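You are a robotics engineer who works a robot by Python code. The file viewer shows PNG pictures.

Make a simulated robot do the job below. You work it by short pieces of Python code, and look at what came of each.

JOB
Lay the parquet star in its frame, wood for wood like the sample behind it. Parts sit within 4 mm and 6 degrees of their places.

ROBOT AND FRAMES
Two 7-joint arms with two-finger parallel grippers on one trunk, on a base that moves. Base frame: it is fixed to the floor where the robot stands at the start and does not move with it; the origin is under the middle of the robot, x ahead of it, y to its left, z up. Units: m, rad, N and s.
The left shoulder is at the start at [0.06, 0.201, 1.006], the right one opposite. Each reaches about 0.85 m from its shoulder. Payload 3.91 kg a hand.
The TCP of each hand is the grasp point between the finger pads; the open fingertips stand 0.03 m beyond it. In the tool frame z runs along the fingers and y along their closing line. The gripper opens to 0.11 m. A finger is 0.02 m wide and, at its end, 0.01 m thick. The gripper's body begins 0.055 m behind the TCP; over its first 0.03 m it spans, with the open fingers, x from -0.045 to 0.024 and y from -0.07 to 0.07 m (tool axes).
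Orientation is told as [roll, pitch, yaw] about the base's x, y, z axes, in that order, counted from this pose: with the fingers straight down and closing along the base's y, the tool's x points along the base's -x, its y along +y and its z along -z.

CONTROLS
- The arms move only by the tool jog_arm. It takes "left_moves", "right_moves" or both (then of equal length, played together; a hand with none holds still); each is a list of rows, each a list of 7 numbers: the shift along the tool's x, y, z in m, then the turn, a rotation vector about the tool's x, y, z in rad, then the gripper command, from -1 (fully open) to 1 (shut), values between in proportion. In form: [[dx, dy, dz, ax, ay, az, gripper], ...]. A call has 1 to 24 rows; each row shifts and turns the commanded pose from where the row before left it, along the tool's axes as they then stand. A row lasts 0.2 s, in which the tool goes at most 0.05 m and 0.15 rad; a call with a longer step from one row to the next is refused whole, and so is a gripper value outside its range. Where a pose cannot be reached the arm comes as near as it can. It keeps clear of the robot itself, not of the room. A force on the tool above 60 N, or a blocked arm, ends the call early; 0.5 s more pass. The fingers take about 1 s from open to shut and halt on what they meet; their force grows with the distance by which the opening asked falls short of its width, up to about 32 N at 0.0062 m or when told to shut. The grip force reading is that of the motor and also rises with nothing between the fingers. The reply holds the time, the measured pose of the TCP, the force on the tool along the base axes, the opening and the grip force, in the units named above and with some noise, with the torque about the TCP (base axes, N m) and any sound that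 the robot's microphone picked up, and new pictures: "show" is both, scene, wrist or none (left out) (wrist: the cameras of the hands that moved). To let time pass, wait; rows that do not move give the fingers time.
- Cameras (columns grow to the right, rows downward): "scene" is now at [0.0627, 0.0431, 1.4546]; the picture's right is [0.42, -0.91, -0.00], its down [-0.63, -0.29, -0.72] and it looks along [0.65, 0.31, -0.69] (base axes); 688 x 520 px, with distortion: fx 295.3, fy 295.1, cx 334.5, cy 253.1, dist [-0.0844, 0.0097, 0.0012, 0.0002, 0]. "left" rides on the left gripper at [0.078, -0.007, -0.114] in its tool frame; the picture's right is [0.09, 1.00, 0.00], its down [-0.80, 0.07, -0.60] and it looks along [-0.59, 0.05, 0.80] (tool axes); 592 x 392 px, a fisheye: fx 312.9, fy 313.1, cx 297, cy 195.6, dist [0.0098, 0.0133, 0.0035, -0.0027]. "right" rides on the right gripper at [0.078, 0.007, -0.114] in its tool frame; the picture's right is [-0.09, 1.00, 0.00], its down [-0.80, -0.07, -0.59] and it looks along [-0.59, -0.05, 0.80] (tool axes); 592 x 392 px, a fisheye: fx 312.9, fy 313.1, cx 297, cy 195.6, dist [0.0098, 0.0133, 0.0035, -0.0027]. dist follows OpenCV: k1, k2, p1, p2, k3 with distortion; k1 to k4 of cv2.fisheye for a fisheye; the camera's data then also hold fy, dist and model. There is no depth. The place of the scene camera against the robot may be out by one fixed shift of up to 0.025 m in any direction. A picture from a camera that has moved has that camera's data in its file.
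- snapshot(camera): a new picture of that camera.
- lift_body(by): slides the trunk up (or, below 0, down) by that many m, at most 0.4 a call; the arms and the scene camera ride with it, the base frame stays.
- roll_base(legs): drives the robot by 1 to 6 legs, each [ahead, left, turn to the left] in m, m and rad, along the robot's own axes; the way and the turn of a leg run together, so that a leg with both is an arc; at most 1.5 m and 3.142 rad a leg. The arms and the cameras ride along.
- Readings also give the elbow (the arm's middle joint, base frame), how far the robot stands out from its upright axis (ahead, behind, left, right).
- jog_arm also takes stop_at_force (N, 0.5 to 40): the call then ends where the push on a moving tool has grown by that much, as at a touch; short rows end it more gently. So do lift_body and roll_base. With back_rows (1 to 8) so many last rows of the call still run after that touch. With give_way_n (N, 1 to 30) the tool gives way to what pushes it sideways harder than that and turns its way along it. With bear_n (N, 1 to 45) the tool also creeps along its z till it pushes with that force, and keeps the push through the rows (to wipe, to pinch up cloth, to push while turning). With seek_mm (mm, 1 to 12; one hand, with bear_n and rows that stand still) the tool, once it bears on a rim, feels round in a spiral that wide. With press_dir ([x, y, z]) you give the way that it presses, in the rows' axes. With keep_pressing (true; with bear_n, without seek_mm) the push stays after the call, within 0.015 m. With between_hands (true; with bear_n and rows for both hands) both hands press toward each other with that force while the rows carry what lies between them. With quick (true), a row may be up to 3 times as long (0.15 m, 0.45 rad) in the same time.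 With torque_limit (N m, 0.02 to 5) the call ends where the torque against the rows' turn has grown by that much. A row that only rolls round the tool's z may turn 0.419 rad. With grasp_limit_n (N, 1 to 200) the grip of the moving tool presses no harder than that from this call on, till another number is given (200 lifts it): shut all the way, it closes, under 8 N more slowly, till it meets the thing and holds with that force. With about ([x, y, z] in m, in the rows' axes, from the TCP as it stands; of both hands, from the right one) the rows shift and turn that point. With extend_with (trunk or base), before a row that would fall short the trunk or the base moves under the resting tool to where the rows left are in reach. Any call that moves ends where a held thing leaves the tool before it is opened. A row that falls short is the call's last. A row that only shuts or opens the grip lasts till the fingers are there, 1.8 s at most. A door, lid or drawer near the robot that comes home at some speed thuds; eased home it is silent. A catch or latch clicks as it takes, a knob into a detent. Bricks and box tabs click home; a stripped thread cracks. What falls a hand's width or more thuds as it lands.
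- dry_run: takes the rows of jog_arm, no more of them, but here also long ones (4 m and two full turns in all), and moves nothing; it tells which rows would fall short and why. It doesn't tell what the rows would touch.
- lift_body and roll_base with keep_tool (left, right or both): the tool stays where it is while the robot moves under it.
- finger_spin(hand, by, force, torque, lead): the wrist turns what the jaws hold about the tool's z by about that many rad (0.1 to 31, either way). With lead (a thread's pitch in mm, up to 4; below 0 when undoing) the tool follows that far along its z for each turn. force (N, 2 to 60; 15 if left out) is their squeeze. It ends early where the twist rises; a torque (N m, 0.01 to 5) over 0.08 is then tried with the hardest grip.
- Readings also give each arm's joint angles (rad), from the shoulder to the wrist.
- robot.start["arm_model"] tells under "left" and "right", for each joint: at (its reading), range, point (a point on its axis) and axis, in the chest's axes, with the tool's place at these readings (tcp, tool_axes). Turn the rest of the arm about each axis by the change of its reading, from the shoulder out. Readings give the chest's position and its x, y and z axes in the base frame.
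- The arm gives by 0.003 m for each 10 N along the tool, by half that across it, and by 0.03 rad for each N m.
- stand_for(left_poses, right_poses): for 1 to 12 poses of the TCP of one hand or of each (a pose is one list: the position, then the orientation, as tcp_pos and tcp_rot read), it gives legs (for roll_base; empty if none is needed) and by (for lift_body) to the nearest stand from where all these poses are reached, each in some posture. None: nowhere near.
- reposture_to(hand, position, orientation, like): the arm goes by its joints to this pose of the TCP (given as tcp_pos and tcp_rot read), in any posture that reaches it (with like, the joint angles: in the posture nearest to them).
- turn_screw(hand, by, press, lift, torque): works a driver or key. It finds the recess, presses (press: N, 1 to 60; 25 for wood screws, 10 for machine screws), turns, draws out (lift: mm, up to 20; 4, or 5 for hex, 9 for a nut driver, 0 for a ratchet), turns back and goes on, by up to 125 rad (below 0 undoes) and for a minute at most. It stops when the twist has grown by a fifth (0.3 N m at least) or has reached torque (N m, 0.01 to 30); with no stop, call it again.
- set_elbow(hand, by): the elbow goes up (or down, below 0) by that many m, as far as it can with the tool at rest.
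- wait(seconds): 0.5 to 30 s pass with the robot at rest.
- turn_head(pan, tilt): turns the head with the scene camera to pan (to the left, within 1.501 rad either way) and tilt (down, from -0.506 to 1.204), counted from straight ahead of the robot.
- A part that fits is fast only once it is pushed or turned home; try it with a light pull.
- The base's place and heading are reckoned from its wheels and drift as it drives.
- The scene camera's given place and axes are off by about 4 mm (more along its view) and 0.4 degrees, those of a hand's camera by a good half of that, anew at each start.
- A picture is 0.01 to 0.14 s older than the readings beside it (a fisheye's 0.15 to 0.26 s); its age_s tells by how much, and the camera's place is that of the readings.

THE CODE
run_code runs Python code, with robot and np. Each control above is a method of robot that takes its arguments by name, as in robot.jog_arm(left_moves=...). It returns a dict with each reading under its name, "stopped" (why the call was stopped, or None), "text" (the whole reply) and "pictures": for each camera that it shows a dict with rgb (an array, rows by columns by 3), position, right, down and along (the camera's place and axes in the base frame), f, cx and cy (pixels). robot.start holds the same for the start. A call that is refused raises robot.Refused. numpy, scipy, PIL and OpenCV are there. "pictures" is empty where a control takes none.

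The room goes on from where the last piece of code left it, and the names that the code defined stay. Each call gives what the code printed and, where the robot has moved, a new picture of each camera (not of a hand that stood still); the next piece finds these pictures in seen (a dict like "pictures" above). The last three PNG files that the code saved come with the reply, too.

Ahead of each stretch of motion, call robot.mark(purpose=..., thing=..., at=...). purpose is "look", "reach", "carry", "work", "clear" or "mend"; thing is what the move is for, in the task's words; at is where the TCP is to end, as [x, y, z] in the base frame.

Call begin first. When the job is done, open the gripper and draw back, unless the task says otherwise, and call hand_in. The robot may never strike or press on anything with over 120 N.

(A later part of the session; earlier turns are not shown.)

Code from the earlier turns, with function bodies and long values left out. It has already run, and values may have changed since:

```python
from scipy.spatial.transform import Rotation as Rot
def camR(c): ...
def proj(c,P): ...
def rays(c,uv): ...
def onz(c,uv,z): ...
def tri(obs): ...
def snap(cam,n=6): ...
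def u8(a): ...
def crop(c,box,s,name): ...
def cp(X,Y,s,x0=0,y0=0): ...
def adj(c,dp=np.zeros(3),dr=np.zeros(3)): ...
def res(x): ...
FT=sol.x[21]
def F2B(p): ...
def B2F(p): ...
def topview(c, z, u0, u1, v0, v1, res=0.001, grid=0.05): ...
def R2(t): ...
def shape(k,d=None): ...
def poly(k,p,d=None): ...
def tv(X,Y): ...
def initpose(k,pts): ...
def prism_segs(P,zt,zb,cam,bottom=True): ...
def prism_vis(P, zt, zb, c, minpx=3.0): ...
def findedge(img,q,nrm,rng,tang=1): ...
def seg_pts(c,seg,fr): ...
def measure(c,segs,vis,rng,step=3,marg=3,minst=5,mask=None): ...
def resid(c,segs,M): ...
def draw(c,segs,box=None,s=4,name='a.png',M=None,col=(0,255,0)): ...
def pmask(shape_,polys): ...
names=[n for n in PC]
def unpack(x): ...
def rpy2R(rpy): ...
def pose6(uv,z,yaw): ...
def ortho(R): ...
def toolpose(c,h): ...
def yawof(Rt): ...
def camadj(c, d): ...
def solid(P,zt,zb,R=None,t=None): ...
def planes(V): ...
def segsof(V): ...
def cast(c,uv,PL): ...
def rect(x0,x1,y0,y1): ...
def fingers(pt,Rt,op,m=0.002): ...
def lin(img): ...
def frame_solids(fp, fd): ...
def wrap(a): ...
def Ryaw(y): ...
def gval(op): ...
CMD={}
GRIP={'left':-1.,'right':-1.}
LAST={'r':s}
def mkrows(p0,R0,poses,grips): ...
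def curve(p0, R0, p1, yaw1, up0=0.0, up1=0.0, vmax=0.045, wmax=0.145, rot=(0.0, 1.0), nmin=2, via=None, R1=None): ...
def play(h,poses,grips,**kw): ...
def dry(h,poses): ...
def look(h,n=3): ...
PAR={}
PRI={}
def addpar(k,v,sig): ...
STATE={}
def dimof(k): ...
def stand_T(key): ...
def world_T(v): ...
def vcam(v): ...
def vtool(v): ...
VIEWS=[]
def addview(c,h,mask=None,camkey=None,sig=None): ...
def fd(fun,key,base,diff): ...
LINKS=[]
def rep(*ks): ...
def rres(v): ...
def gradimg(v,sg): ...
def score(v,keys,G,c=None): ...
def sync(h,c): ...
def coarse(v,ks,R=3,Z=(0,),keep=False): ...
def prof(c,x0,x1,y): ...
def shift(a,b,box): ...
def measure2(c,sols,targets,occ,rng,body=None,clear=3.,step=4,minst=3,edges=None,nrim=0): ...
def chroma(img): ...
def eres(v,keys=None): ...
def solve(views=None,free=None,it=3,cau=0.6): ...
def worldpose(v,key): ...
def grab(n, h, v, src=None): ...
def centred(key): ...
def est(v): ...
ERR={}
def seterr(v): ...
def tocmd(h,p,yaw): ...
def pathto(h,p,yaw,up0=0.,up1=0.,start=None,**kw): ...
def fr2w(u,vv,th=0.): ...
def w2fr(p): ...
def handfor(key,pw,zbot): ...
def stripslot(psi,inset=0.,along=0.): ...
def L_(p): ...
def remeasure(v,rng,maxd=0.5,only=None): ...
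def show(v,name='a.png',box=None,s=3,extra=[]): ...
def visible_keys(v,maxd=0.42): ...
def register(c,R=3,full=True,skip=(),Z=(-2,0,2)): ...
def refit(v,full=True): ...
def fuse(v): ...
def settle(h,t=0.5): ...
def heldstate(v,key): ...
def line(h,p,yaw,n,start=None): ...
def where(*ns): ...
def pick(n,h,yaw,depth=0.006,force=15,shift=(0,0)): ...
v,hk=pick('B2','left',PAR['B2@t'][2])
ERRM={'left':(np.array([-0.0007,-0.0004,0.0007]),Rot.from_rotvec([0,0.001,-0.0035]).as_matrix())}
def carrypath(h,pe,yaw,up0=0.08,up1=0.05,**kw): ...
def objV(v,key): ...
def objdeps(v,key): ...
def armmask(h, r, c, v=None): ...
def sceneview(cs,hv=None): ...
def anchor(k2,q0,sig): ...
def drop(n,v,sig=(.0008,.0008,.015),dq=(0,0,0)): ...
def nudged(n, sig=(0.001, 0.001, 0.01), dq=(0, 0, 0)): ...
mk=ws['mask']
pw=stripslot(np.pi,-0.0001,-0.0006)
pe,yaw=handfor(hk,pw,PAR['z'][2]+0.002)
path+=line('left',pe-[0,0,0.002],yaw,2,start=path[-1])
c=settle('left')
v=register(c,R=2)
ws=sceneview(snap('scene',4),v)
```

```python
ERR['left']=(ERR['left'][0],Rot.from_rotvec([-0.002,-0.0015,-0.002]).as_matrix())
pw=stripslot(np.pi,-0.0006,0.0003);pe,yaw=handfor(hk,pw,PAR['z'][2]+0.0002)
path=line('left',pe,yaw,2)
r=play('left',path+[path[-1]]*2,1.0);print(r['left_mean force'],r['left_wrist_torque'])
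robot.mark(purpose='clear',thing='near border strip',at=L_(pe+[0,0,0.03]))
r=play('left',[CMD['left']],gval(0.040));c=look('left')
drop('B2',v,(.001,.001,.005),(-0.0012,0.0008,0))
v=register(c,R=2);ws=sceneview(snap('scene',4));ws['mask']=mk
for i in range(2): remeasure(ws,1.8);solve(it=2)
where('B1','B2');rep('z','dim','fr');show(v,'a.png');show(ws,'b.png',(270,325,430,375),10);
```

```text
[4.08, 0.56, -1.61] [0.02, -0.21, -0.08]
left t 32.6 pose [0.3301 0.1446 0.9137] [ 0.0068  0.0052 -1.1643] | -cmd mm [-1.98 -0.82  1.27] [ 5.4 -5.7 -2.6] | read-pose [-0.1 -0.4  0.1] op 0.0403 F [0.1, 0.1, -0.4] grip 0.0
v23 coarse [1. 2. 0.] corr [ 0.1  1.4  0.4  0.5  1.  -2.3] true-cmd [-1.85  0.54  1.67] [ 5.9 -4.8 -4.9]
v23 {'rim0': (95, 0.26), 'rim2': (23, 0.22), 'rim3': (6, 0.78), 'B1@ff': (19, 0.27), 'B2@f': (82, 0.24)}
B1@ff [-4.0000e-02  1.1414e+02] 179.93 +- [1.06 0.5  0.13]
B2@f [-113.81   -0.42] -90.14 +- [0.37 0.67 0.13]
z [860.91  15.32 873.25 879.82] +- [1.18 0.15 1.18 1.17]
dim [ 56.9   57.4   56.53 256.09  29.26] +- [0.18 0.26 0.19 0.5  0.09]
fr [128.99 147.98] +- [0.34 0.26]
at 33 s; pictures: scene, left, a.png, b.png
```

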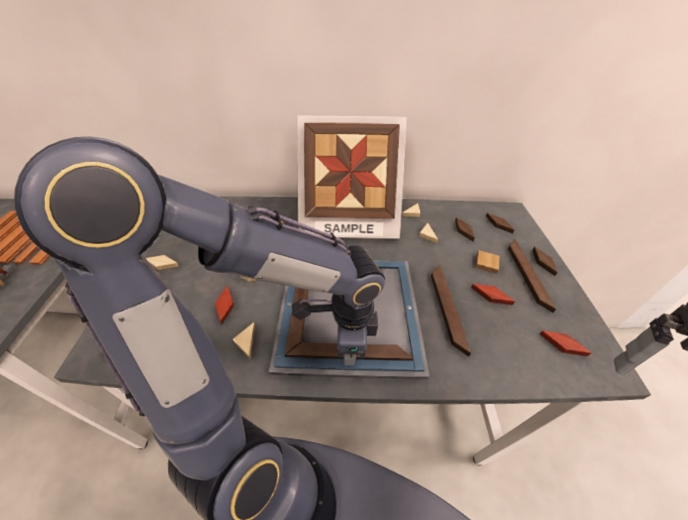

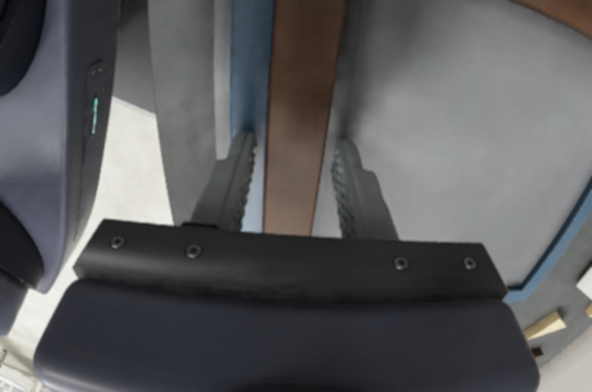

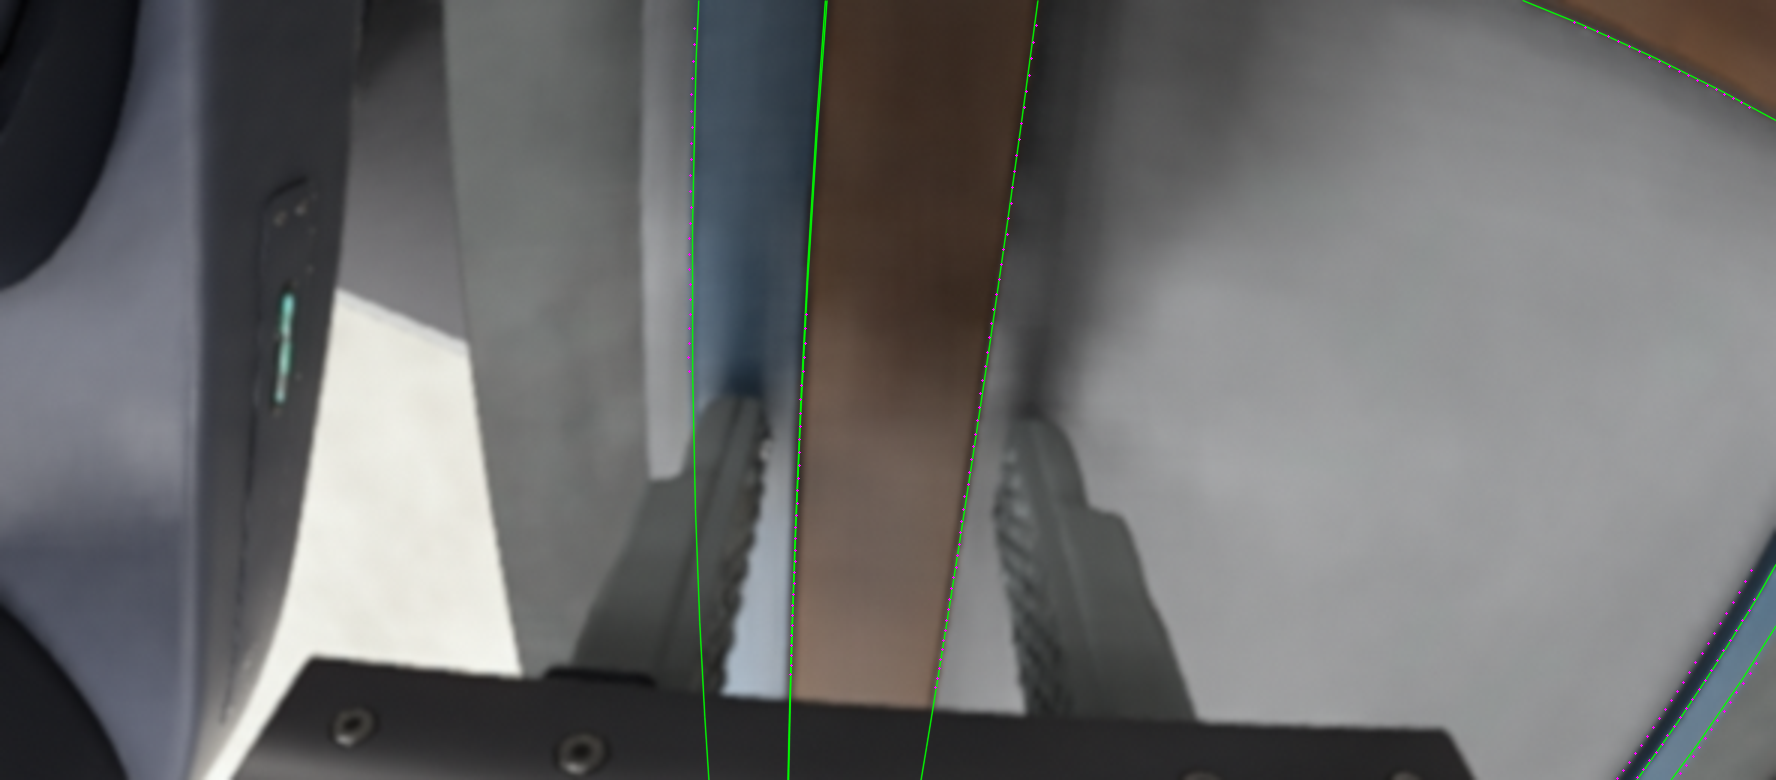

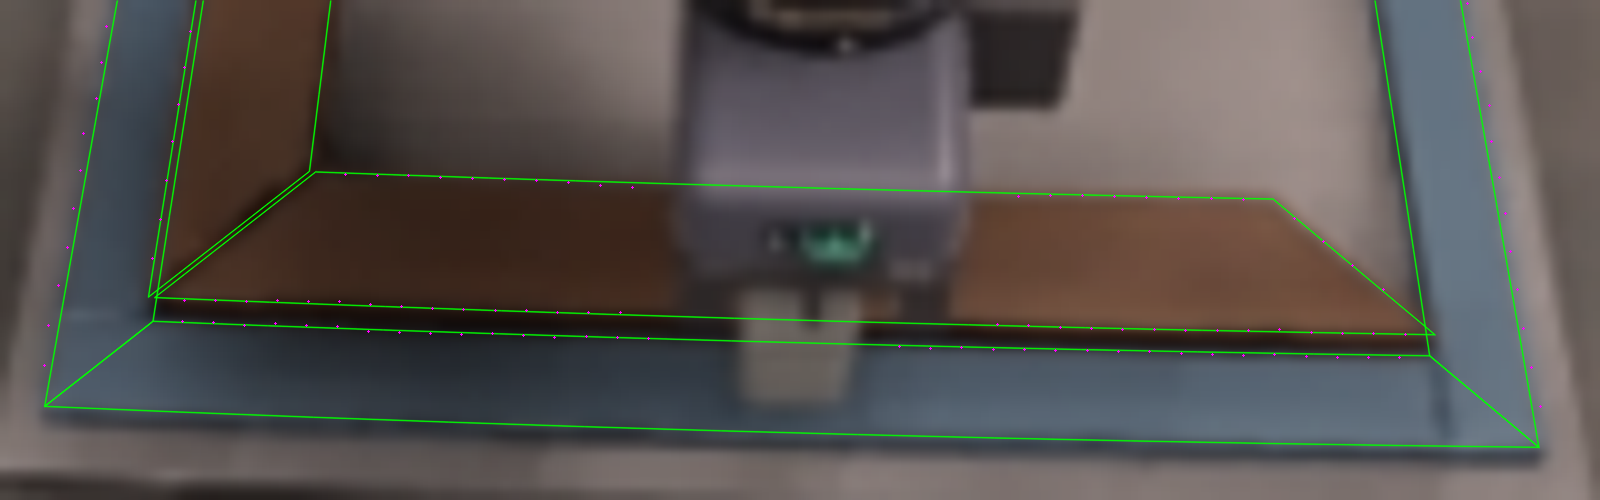

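```python
cl=vcam(v);cs_=vcam(ws)
crop(v,(0,0,200,392),3,'a.png');crop(ws,(150,390,520,520),4,'b.png')
def plane(c,a,b):
    r_=rays(c,[a,b]);n=np.cross(r_[0],r_[1]);return n/np.linalg.norm(n),c['position']
for uv in [(345,452),(380,465),(420,485),(468,518)]:
    print('scene',uv,[np.round(onz(cs_,[uv],z)[0,:2],3).tolist() for z in (0.8,0.85,0.9,0.95,1.0)])
for uv in [(68,10),(68,80),(66,160),(62,230),(45,288),(117,10),(113,95),(100,170),(80,240)]:
    print('hand',uv,[np.round(onz(cl,[uv],z)[0,:2],3).tolist() for z in (0.6,0.7,0.75,0.8,0.85,0.9,0.95)])
for uv in [(113,96),(155,116)]: print('base',[np.round(onz(cl,[uv],z)[0,:2],3).tolist() for z in (0.1,0.2,0.3)])
print('edge',[w2fr([*onz(cl,[uv],PAR['z'][0])[0,:2],0])[:2] for uv in [(148,10),(156,120),(172,220)]],cl['position'])
```

```text
scene (345, 452) [[0.177, 0.083], [0.168, 0.08], [0.159, 0.077], [0.15, 0.074], [0.141, 0.072]]
scene (380, 465) [[0.184, 0.015], [0.174, 0.018], [0.165, 0.02], [0.155, 0.023], [0.145, 0.025]]
scene (420, 485) [[0.183, -0.061], [0.174, -0.053], [0.164, -0.044], [0.154, -0.036], [0.145, -0.027]]
scene (468, 518) [[0.168, -0.15], [0.159, -0.135], [0.151, -0.119], [0.142, -0.104], [0.134, -0.089]]
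hand (68, 10) [[-0.014, 0.081], [0.058, 0.112], [0.094, 0.128], [0.13, 0.144], [0.166, 0.159], [0.202, 0.175], [0.238, 0.191]]
hand (68, 80) [[0.012, -0.029], [0.078, 0.028], [0.111, 0.057], [0.144, 0.085], [0.177, 0.113], [0.21, 0.142], [0.243, 0.17]]
hand (66, 160) [[0.025, -0.188], [0.088, -0.094], [0.119, -0.047], [0.151, -0.0], [0.182, 0.047], [0.214, 0.094], [0.245, 0.141]]
hand (62, 230) [[0.015, -0.397], [0.08, -0.254], [0.113, -0.183], [0.145, -0.111], [0.178, -0.04], [0.211, 0.032], [0.243, 0.103]]
hand (45, 288) [[-0.073, -0.73], [0.013, -0.509], [0.056, -0.399], [0.099, -0.289], [0.142, -0.179], [0.184, -0.068], [0.227, 0.042]]
hand (117, 10) [[0.071, 0.106], [0.123, 0.131], [0.15, 0.144], [0.176, 0.157], [0.202, 0.169], [0.228, 0.182], [0.254, 0.195]]
hand (113, 95) [[0.102, -0.022], [0.147, 0.033], [0.169, 0.061], [0.192, 0.088], [0.214, 0.116], [0.237, 0.144], [0.259, 0.172]]
hand (100, 170) [[0.102, -0.176], [0.147, -0.084], [0.169, -0.039], [0.192, 0.007], [0.214, 0.052], [0.237, 0.098], [0.259, 0.144]]
hand (80, 240) [[0.065, -0.402], [0.119, -0.258], [0.145, -0.186], [0.172, -0.114], [0.199, -0.042], [0.226, 0.03], [0.252, 0.102]]
base [[-0.123, -0.303], [-0.078, -0.247], [-0.033, -0.192]]
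base [[0.047, -0.311], [0.073, -0.254], [0.1, -0.198]]
edge [array([-0.19786349,  0.07237121]), array([-0.19826775,  0.00684083]), array([-0.19868548, -0.07239869])] [0.29439208 0.21498371 1.02838825]
at 33 s; pictures: a.png, b.png
```

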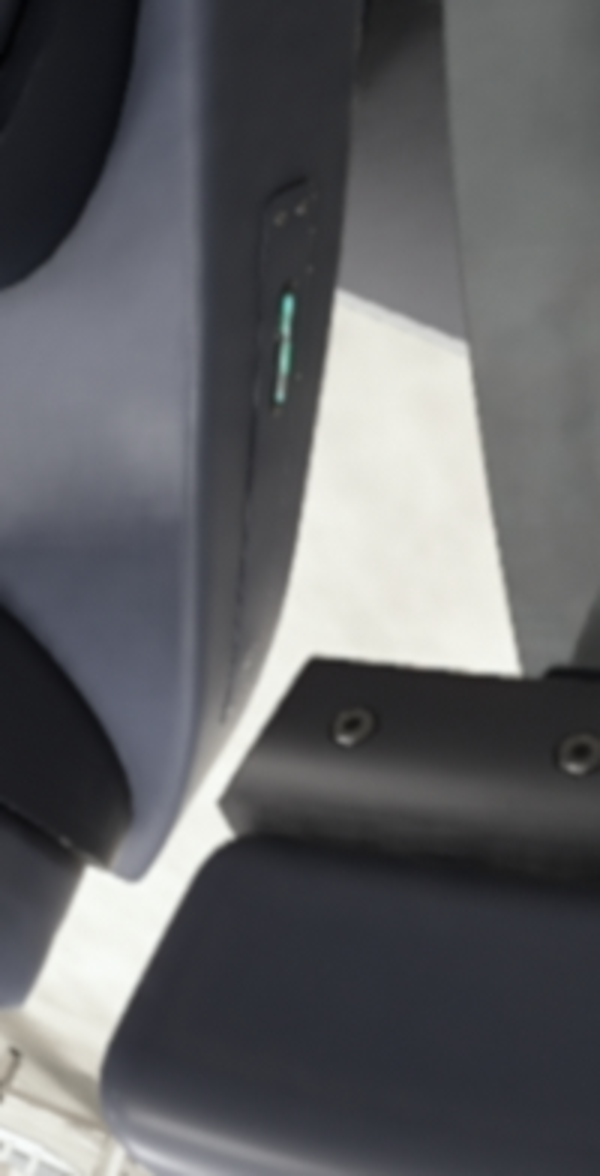

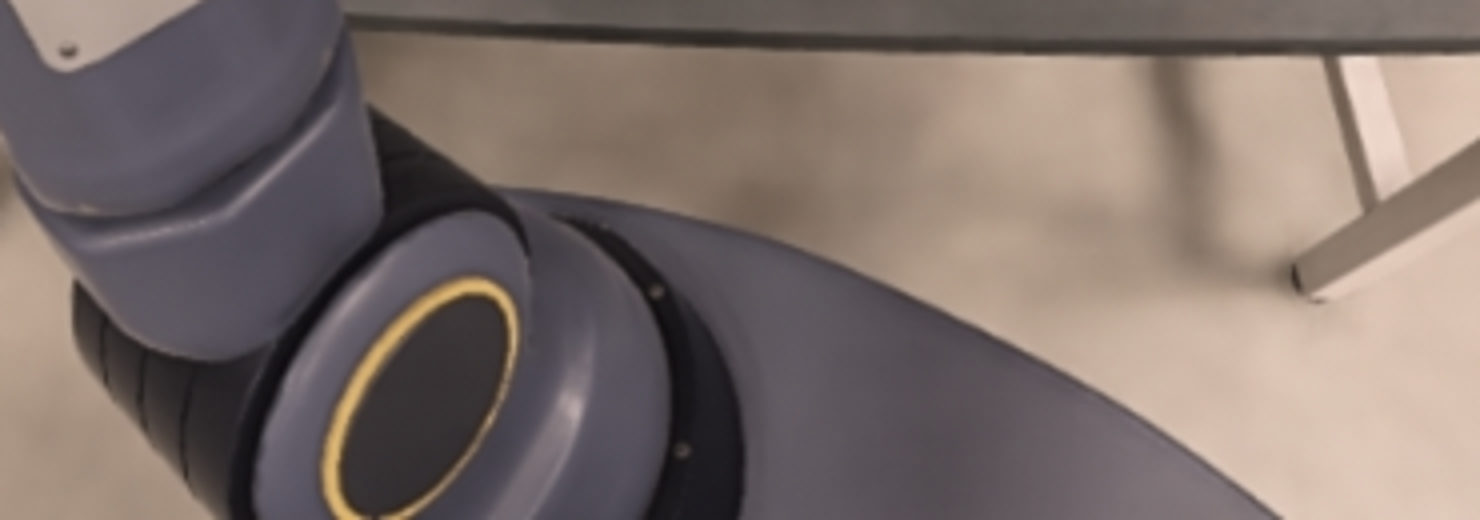

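```python
c3=vcam(VIEWS[3]);zt0=PAR['z'][0]
def tof(P): P=np.atleast_2d(P);return np.round(np.c_[np.array([w2fr([*p[:2],0])[:2] for p in P]),P[:,2]-zt0]*1e3,0)
bl,br=cp(130,960,7,280,100),cp(840,970,7,280,100);tl,tr=cp(123,108,7,280,100),cp(889,120,7,280,100)
B=onz(c3,[bl,br],zt0+0.003);wd=np.linalg.norm(B[0]-B[1]);print(tof(B),wd)
for z in np.arange(1.05,1.2,0.01):
    T=onz(c3,[tl,tr],z);w_=np.linalg.norm(T[0]-T[1])
    if abs(w_-wd)<0.006: print(tof(T),w_)
print('table back',tof(onz(c3,[(180,196.5),(521,203),(648,395),(60,379)],zt0)))
print('feet',tof(onz(c3,[(477,464),(143,447)],0.0)))
c13=vcam(VIEWS[13]);print('back edge',tof(onz(c13,[(568,5),(545,100),(486,240)],zt0)))
crop(VIEWS[3],(380,100,560,260),7,'a.png');crop(VIEWS[3],(0,180,260,520),4,'b.png')
for n in names: print(n,np.round(w2fr(PAR[n+'@t'])*[1e3,1e3,57.3],1))
```

```text
[[ 258.  151.    3.]
 [ 261. -152.    3.]] 0.3021016274265341
[[ 430.  150.  299.]
 [ 428. -150.  299.]] 0.3000455828139047
table back [[ 472.  613.    0.]
 [ 472. -617.    0.]
 [-200. -616.    0.]
 [-202.  604.    0.]]
feet [[-169. -568. -861.]
 [-165.  869. -861.]]
back edge [[477. 454.   0.]
 [481. 350.   0.]
 [484. 150.   0.]]
xD1 [135.  521.4  83.2]
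xD2 [103.7 255.7  80.9]
S1 [ 40.1 522.9 138.7]
B1 [  52.4  418.2 -178.9]
R1 [  3.1 297.4   7.7]
W1 [-99.3 541.5  19.6]
xT [-124.4  329.5   10.7]
T1 [-89.7 228.8   5.2]
B2 [221.4 331.7 -92.8]
T2 [210.9 140.4  95.4]
T3 [ 387.8 -216.8  133.5]
T4 [ 280.5 -233.    11.2]
W2 [ 306.1 -359.1   16.2]
W3 [ 342.5 -485.5   33.8]
W4 [ 174.8 -554.9   10.6]
S4 [ 167.2 -384.2   68.3]
B3 [  16.6 -234.8    2.3]
B4 [ 1.307e+02 -4.843e+02  2.000e-01]
R3 [  52.7 -358.6   58.8]
R4 [ -83.4 -480.8   57.7]
S2 [333.8 326.5  86.8]
S3 [298.  233.1  87.4]
R2 [379.6 453.  156.6]
at 33 s; pictures: a.png, b.png
```

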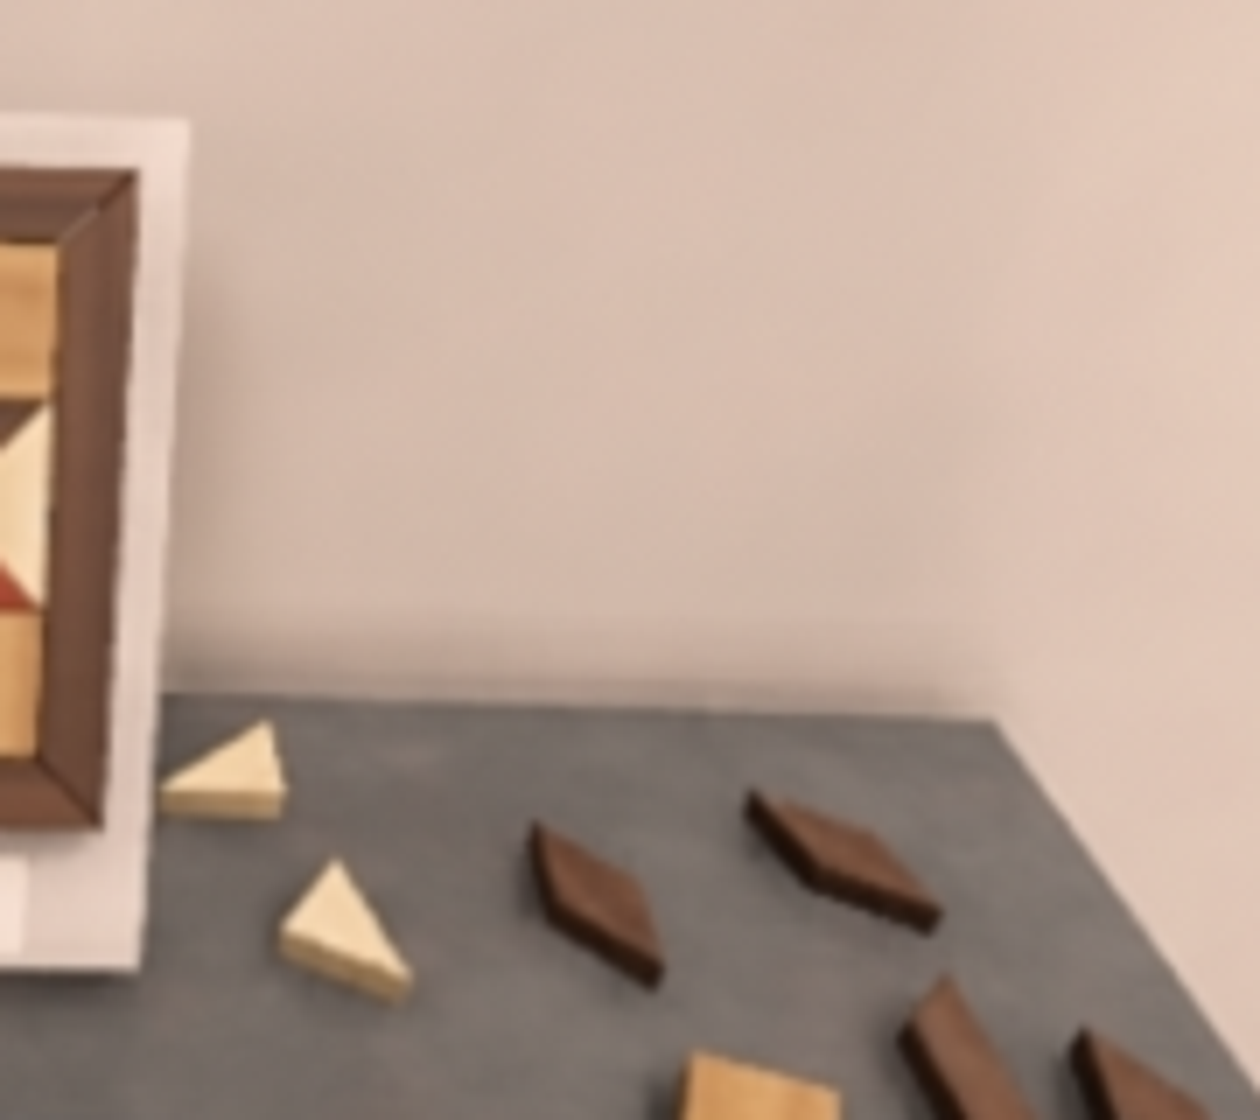

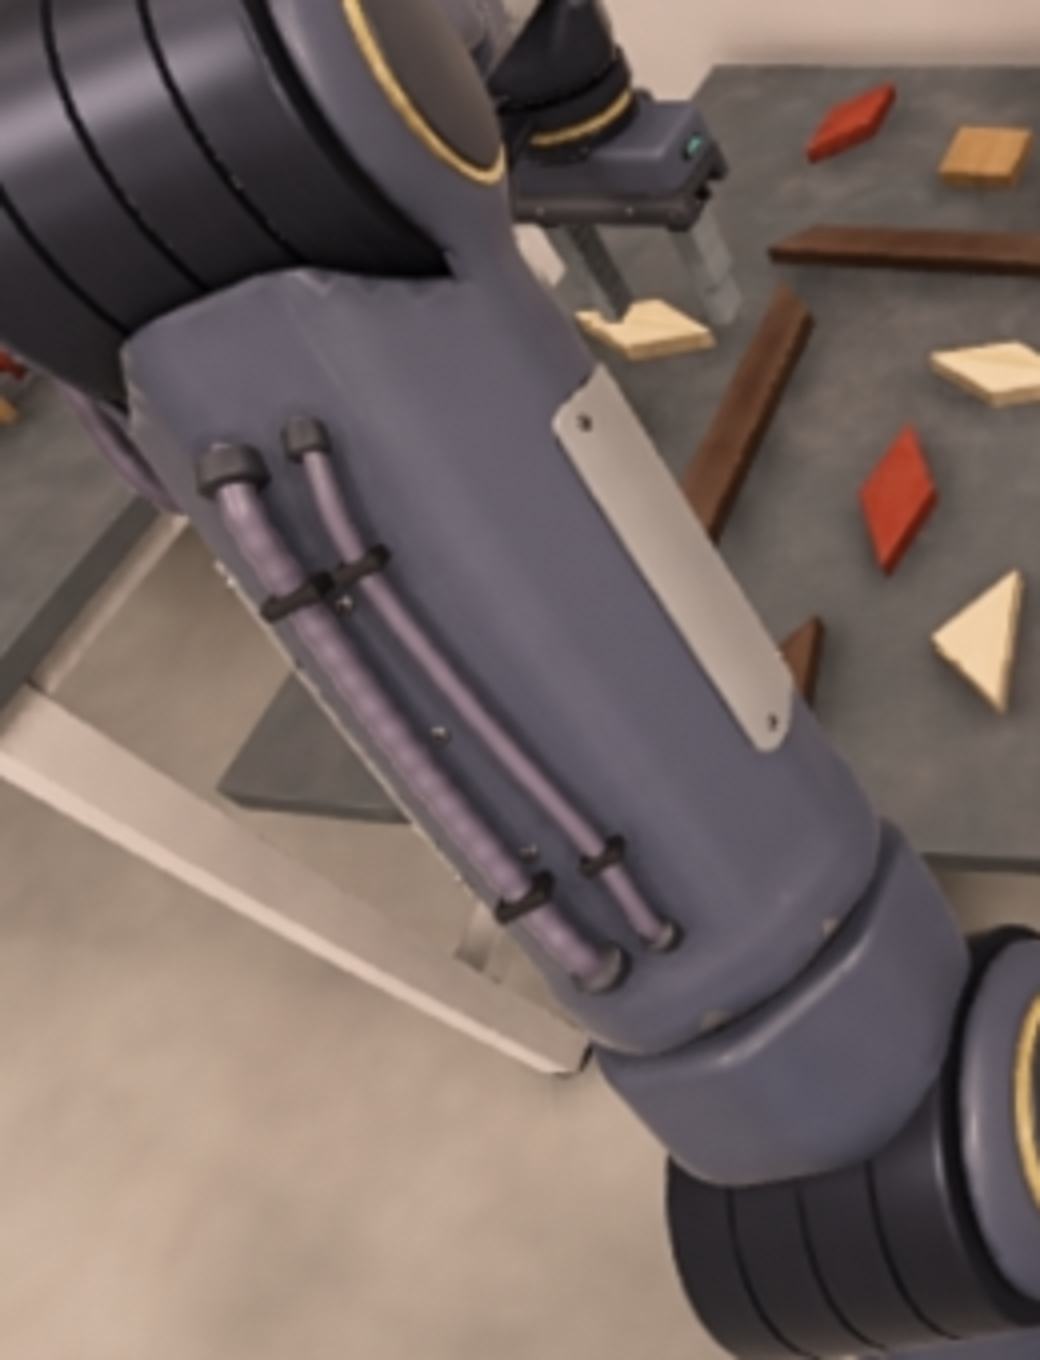

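```python
ERRM['left']=(np.array([-0.0015,-0.0005,0.0015]),Rot.from_rotvec([0,-0.001,-0.0035]).as_matrix())
def reach(n,h,yaw,op,thing,zl=0.945,up0=0.07,up1=0.03,rot=(0.12,1),**kw):
    ERR[h]=ERRM.get(h,ERR.get(h));p=PAR[STATE[n]]
    path=pathto(h,[p[0],p[1],zl],yaw,up0,up1,rot=rot,**kw);d=dry(h,path)['text'];print(len(path),d)
    assert d.startswith('every'),'not in reach'
    robot.mark(purpose='reach',thing=thing,at=L_([p[0],p[1],0.9]))
    r=play(h,path,[GRIP[h]]*2+[gval(op)]*(len(path)-2));c=settle(h);print(r[h+'_joint angles'])
    return register(c)
v=reach('B3','left',PAR['B3@t'][2],0.05,'far border strip',zl=1.01,up1=0.0);where('B3');show(v,'a.png')
ws=sceneview(snap('scene',4))
for i in range(2): remeasure(ws,1.8);solve(it=2)
where('B1','B2');show(ws,'b.png',(260,245,440,385),8);
```

```text
13 every row is in reach
left t 36.9 pose [ 0.5422 -0.0192  1.0104] [0.0028 0.0015 0.4451] | -cmd mm [-2.97  0.17  1.91] [ 1.9  1.5 -3.6] | read-pose [ 1.4 -0.   0.9] op 0.0498 F [0.1, 0.6, 0.0] grip 0.0
[-0.513, 0.874, 0.028, 1.005, -0.323, 1.456, 1.047]
v25 coarse [-1.  1.  0.] corr [ 1.  -0.2  0.1  0.4  2.7  0.4] true-cmd [-2.    0.01  1.98] [ 2.3  4.2 -3.1]
v25 {'rim0': (92, 0.3), 'rim1': (1, 0.19), 'rim3': (42, 0.51), 'B1@ff': (45, 0.21), 'B2@f': (2, 0.12), 'W4@t': (41, 0.19), 'S4@t': (24, 0.16), 'B3@t': (106, 0.19), 'B4@t': (116, 0.21), 'R3@t': (71, 0.12), 'scr0': (12, 0.12), 'scr3': (12, 0.1)}
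B3@t [  16.35 -234.59] 2.28 +- [0.45 0.37 0.1 ]
B1@ff [  0.22 114.31] 179.88 +- [0.59 0.33 0.12]
B2@f [-114.13   -0.38] -90.19 +- [0.33 0.55 0.12]
at 37 s; pictures: scene, left, a.png, b.png
```

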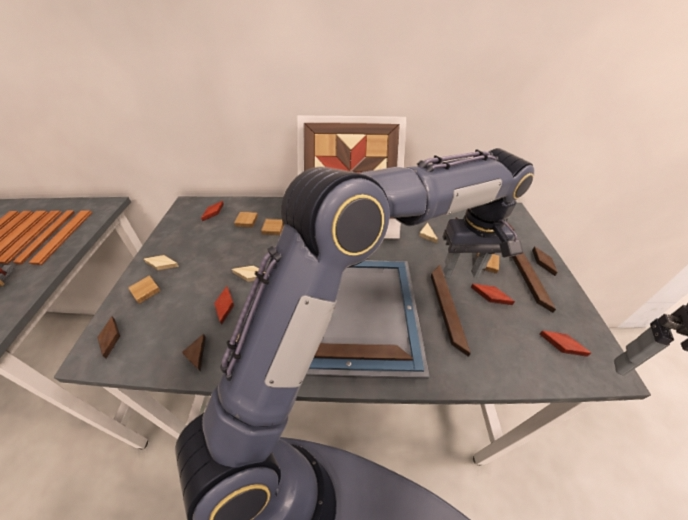

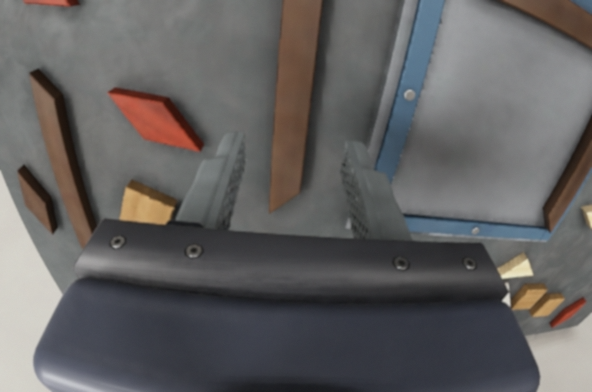

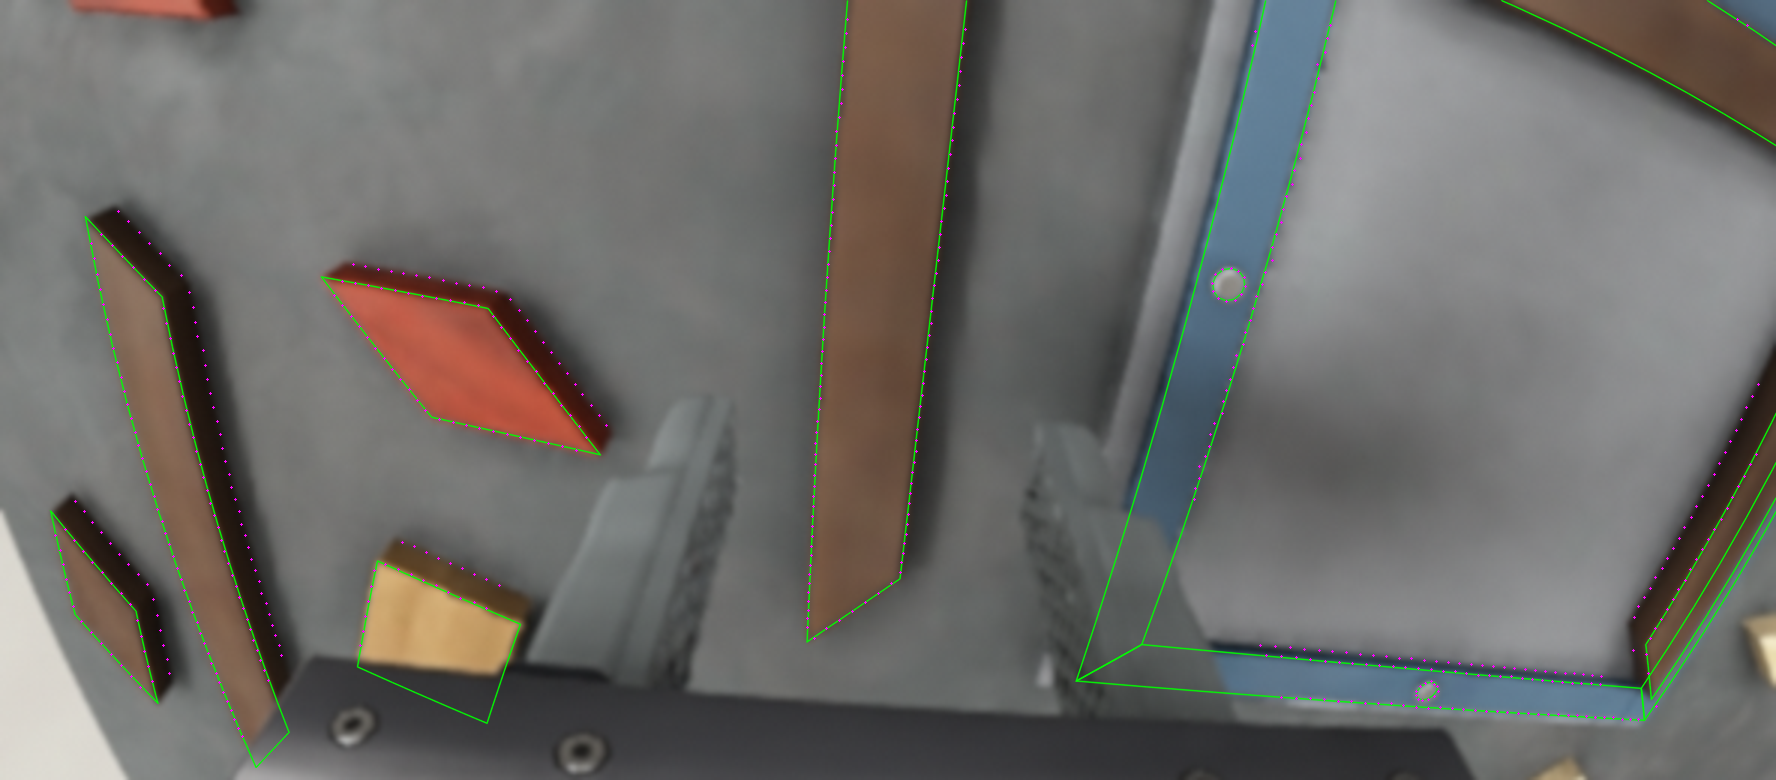

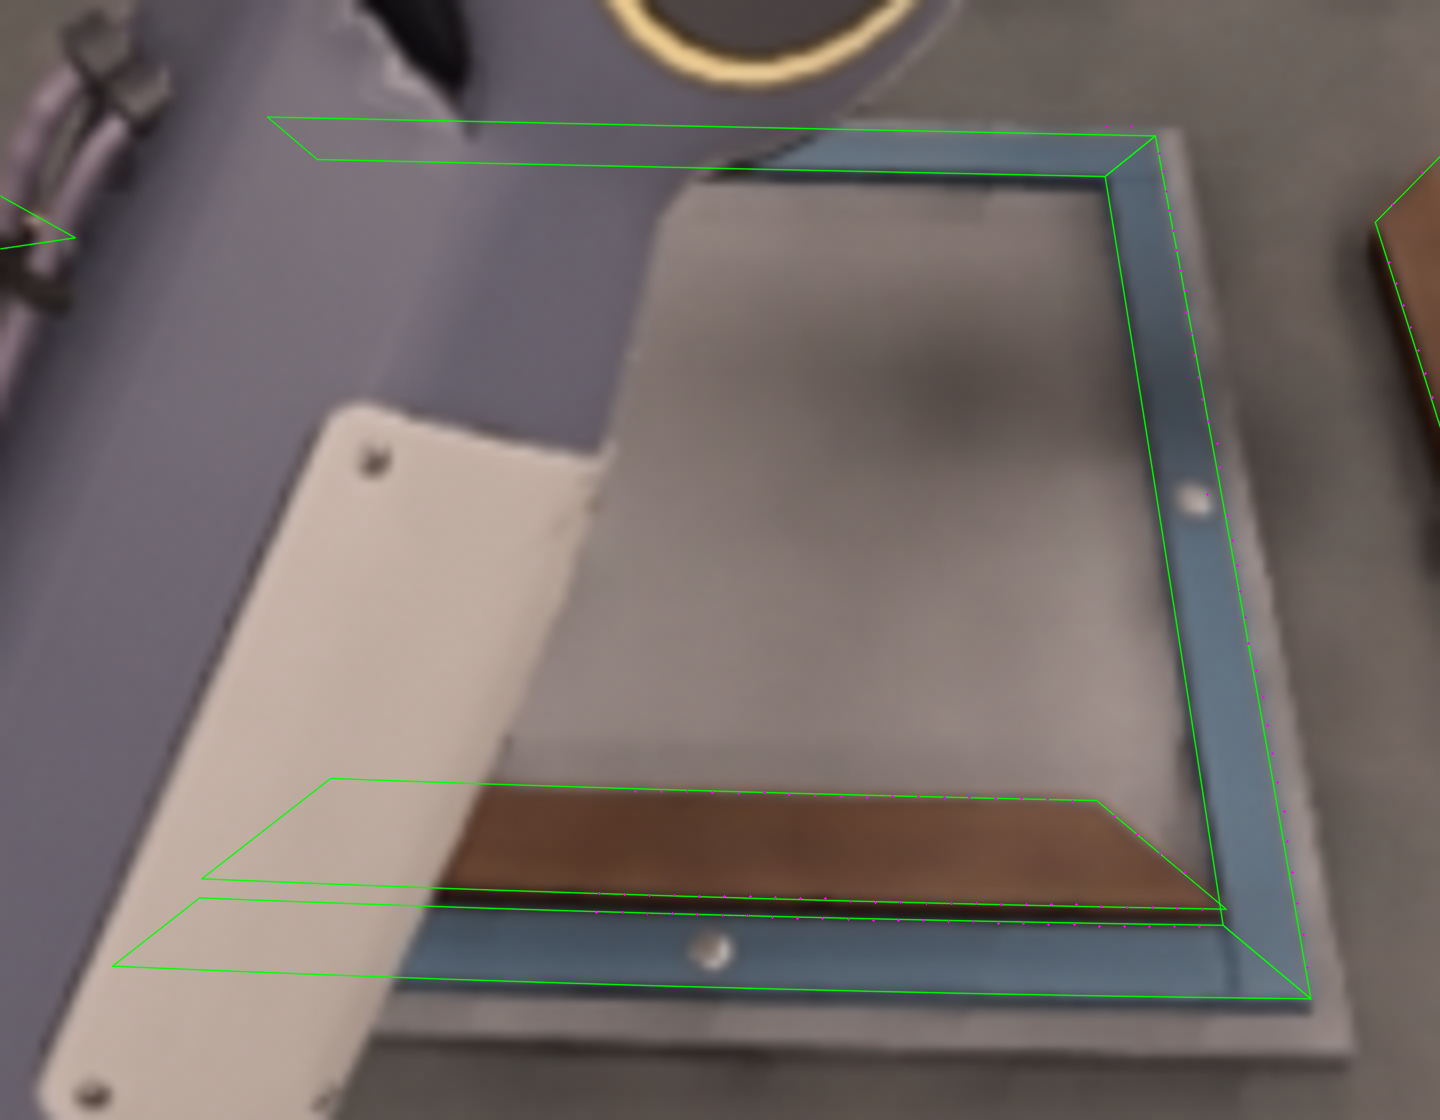

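```python
v,hk=pick('B3','left',PAR['B3@t'][2],0.0065)
assert 0.027<v['op']<0.031
pw=stripslot(0,-0.003);pe,yaw=handfor(hk,pw,PAR['z'][3]+0.004)
path=carrypath('left',pe,yaw);d=dry('left',path)['text'];print(len(path),d,pe,yaw)
assert d.startswith('every')
robot.mark(purpose='carry',thing='far border strip',at=L_(pe-[0,0,0.01]))
r=play('left',path,1.0);c=settle('left');print(LAST['r']['left_mean force'],LAST['r']['left_wrist_torque'],r['left_joint angles'])
v=register(c);heldstate(v,hk);show(v,'a.png',(0,0,592,330));cs=snap('scene',4);crop(cs,(260,235,440,310),8,'b.png')
```

```text
left t 39.9 pose [ 0.5425 -0.0193  0.9013] [-0.002  -0.0022  0.4485] | -cmd mm [-3.35  0.47  3.42] [1.4 1.4 0.3] | read-pose [ 0.1 -1.  -0.3] op 0.029 F [-0.1, 0.6, -0.1] grip 15.5
true-cmd [-2.87 -0.17  3.38] [ 2.2  2.2 -1.3]
v27 {'rim0': (64, 0.14), 'rim3': (110, 0.36), 'T2@t': (21, 0.15), 'W4@t': (2, 0.27), 'B3@h': (54, 0.15), 'B4@t': (71, 0.18), 'R3@t': (86, 0.21), 'scr3': (12, 0.33)}
B3@h x,y mm [0.74 0.09] deg -0.21 depth 5.09 tilt [0.9 1.7]
17 every row is in reach [0.54485278 0.2350397  0.92390692] 1.979405764691883
left t 44.3 pose [0.5429 0.2358 0.9251] [ 7.0000e-04 -2.0000e-04  1.9815e+00] | -cmd mm [-3.49  0.27  2.71] [-0.1 -0.3 -1.5] | read-pose [ 1.4 -0.4  0.1] op 0.029 F [-0.4, -0.4, -0.8] grip 15.9
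[0.34, 0.02, -0.78] [0.02, 0.02, 0.02] [-0.255, 0.675, -0.374, 1.391, -0.134, 1.098, 2.002]
v28 coarse [-3. -1. -2.] corr [ 1.4  0.  -0.3  1.  -0.5 -1.5] true-cmd [-2.06  0.28  2.4 ] [ 0.9 -0.8 -3. ]
v28 {'rim0': (24, 0.99), 'rim1': (2, 0.13), 'rim2': (1, 0.18), 'B1@ff': (10, 0.08), 'B2@f': (68, 0.14), 'B3@h': (54, 0.11)}
held in frame: u,v mm [117.44   1.04] deg 90.02 bottom over floor 11.37 tilt mrad [0.7 0.7]
at 44 s; pictures: scene, left, a.png, b.png
```

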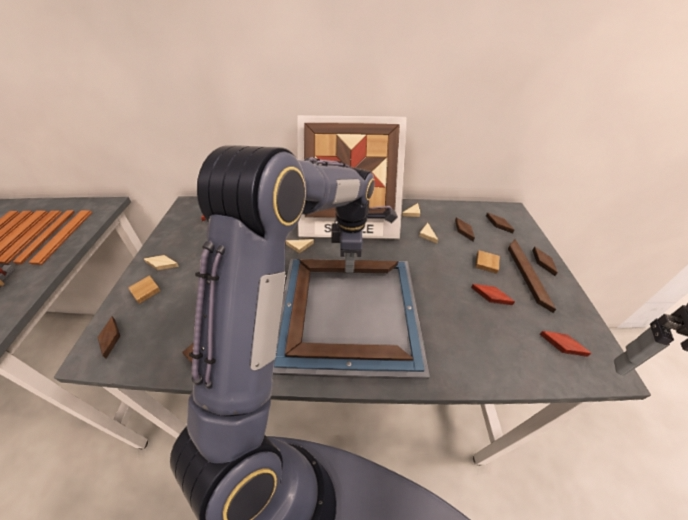

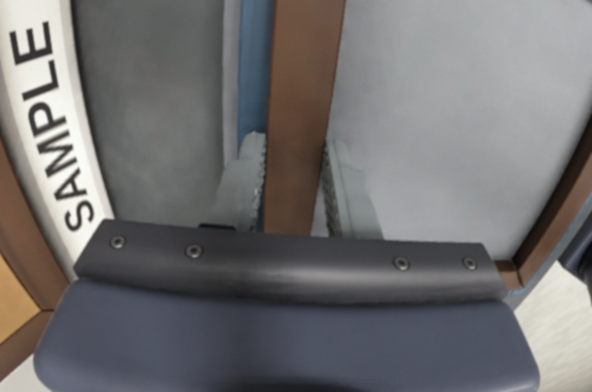

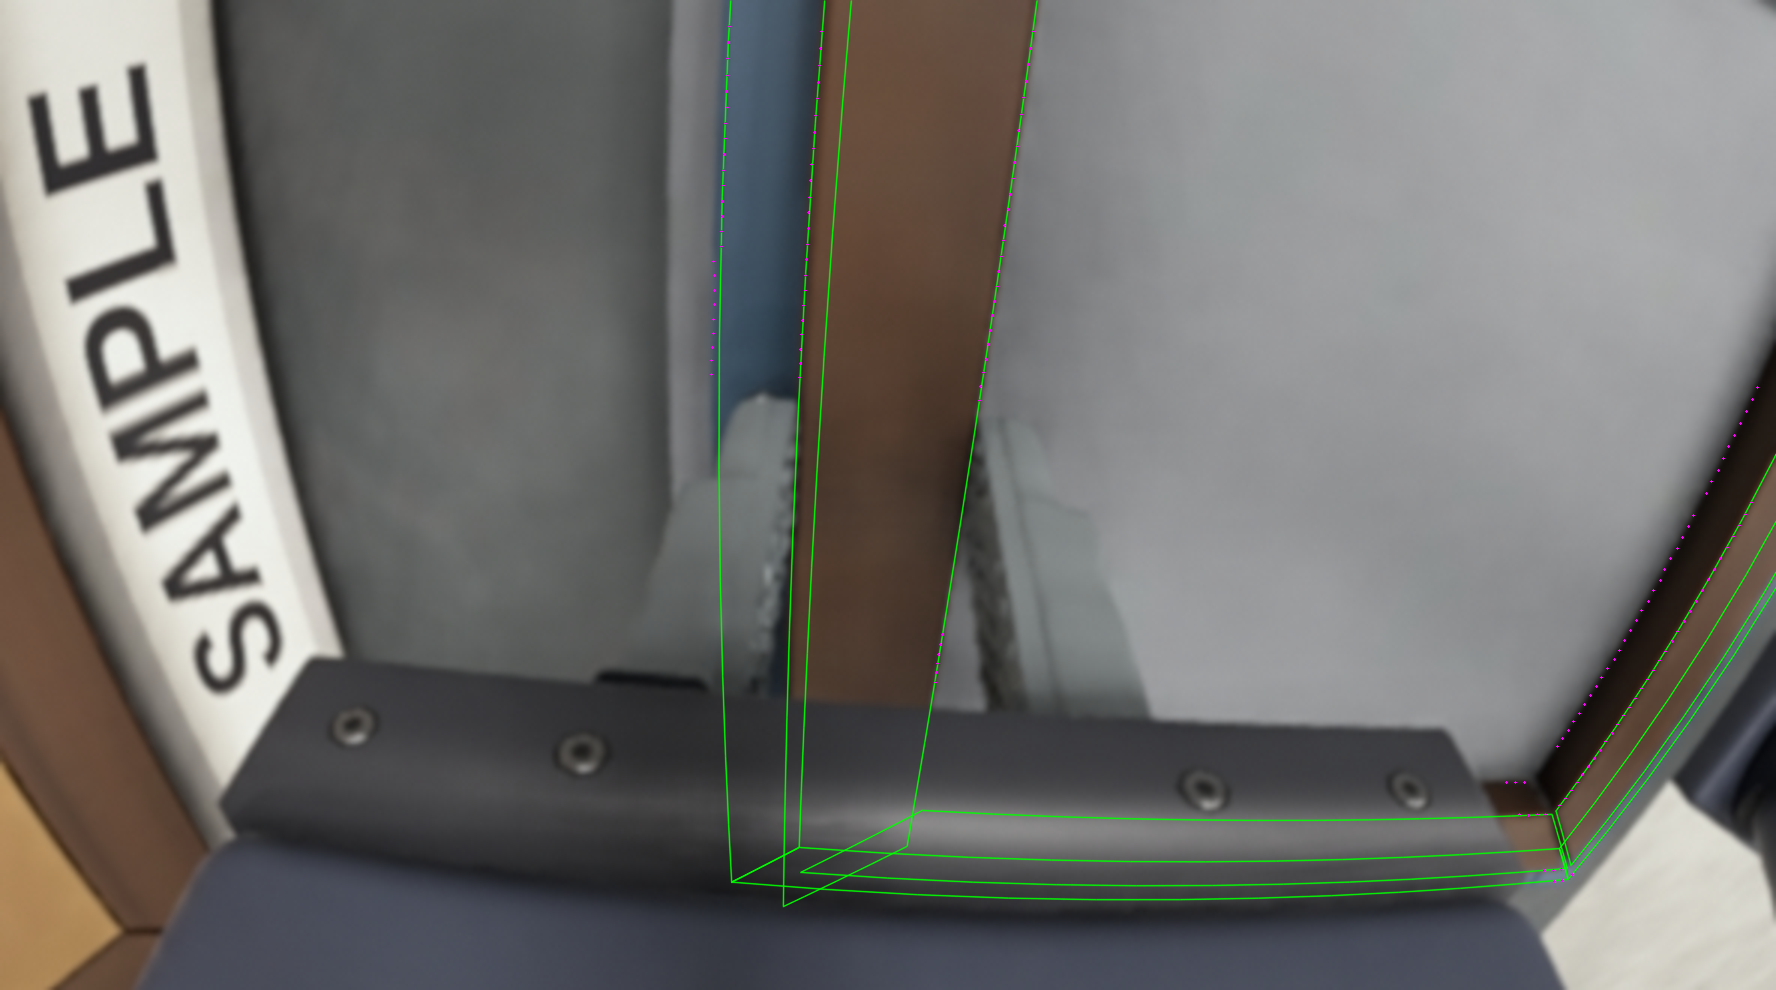

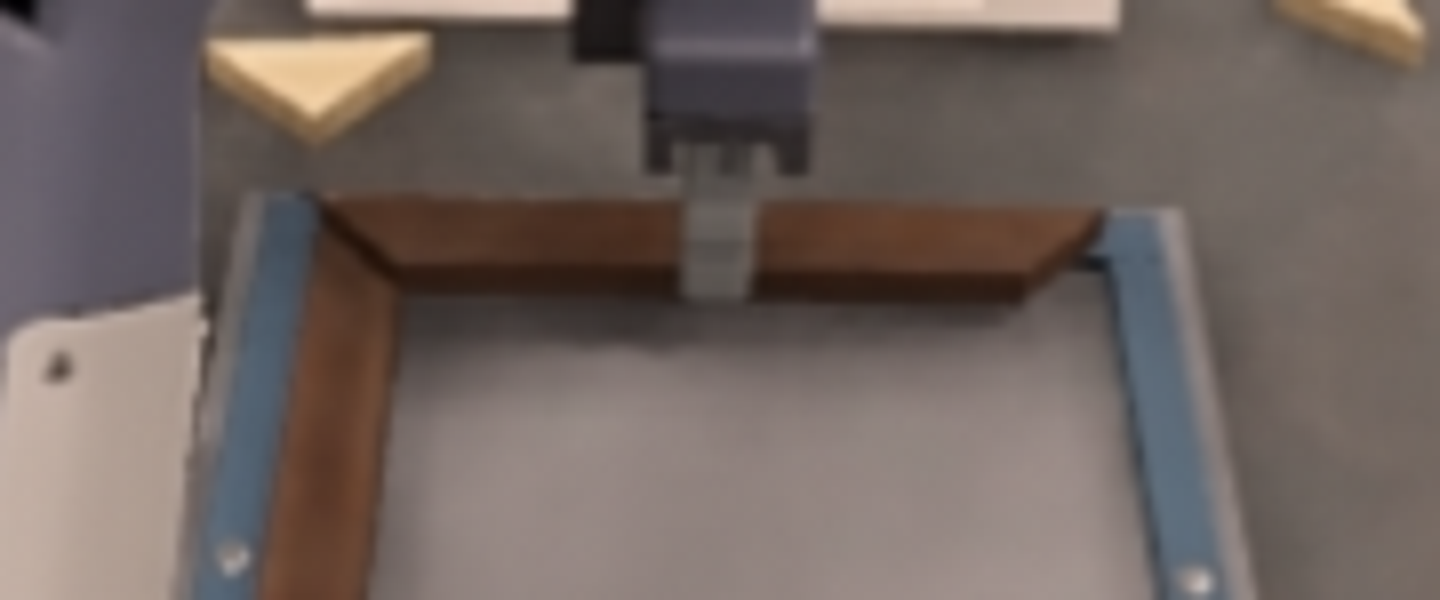

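```python
ws=sceneview(cs,v);ws['mask']=pmask((520,688),[[(0,100),(400,130),(400,225),(366,225),(366,258),(358,259),(358,275),(342,275),(342,258),(328,245),(288,215),(288,330),(275,420),(290,520),(0,520)]])
PAR[v['id']][:3]+=np.r_[R2(FT)@[-0.001,0],0]
for rng in (4,3,2):
    remeasure(v,rng);remeasure(ws,min(rng,2));solve([v,ws],[v['id'],ws['id']],cau=rng/2.5)
for i in range(2): solve(it=2);remeasure(v,2);remeasure(ws,1.8)
solve(it=1);seterr(v);heldstate(v,hk);rep('z','dim','fr','scr','cam_left',v['id'])
for i in (9,12,15,23,25,27,28): eres(VIEWS[i],['rim0','rim1','rim2','rim3'])
eres(ws,['B3@h'])
show(v,'a.png',(200,0,360,160),6);show(ws,'b.png',(280,245,420,300),10);
```

```text
held in frame: u,v mm [116.57   1.32] deg 89.97 bottom over floor 10.99 tilt mrad [0.5 0.8]
z [860.96  15.37 873.14 879.62] +- [1.09 0.14 1.09 1.08]
dim [ 56.86  57.34  56.49 255.97  29.22] +- [0.16 0.24 0.18 0.41 0.08]
fr [129.25 148.55] +- [0.24 0.16]
scr [138.9    4.9    0.95] +- [0.16 0.22 0.15]
cam_left [ 1.89  0.17  0.18  1.2   1.85 -2.08] +- [0.16 0.67 0.87 0.61 0.6  0.68]
v28 [ 0.76 -0.11 -0.69  1.2  -0.57 -2.42] +- [0.35 0.38 0.32 1.38 1.22 1.17]
  v9 rim0 e1/c3 n10 +0.66; e3/c3 n10 +0.75; e7/c3 n10 +0.09
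  v9 rim1 e1/c3 n29 +0.20
  v9 rim3 e1/c3 n20 +1.00; e3/c3 n24 +0.38; e7/c3 n22 +1.32
  v12 rim0 e1/c3 n11 +0.55; e3/c3 n11 +0.76; e7/c3 n11 +0.09
  v12 rim1 e1/c3 n25 +0.08
  v12 rim3 e1/c3 n13 +1.28; e3/c3 n17 +0.52; e7/c3 n16 +1.65
  v15 rim0 e1/c3 n31 +1.08; e3/c3 n33 +1.00; e7/c3 n34 +0.28
  v15 rim2 e1/c3 n24 +0.22
  v15 rim3 e1/c3 n3 +0.47; e3/c3 n3 +0.14; e7/c3 n3 +0.20
  v23 rim0 e1/c3 n30 +1.62; e3/c3 n32 +0.60; e7/c3 n33 +0.00
  v23 rim2 e1/c3 n23 +0.34
  v23 rim3 e1/c3 n2 -0.85; e3/c3 n2 +1.68; e7/c3 n2 +2.02
  v25 rim0 e1/c3 n33 -0.45; e3/c3 n29 +0.20; e7/c3 n30 -0.00
  v25 rim1 e1/c3 n1 +1.86
  v25 rim3 e1/c3 n2 +0.58; e3/c3 n40 +0.40
  v27 rim0 e1/c3 n21 +1.25; e3/c3 n21 +0.72; e7/c3 n22 +0.14
  v27 rim3 e1/c3 n54 +0.38; e3/c3 n56 +0.15
  v28 rim0 e1/c3 n25 +0.26
  v28 rim1 e1/c3 n2 +0.50
  v28 rim2 e1/c3 n1 +0.49
  v29 B3@h e0/c0 n26 +0.43; e1/c1 n2 -0.67; e2/c1 n19 -0.52; e3/c1 n2 -0.60; e6/c0 n18 -1.82; e7/c0 n2 -2.78
at 44 s; pictures: a.png, b.png
```

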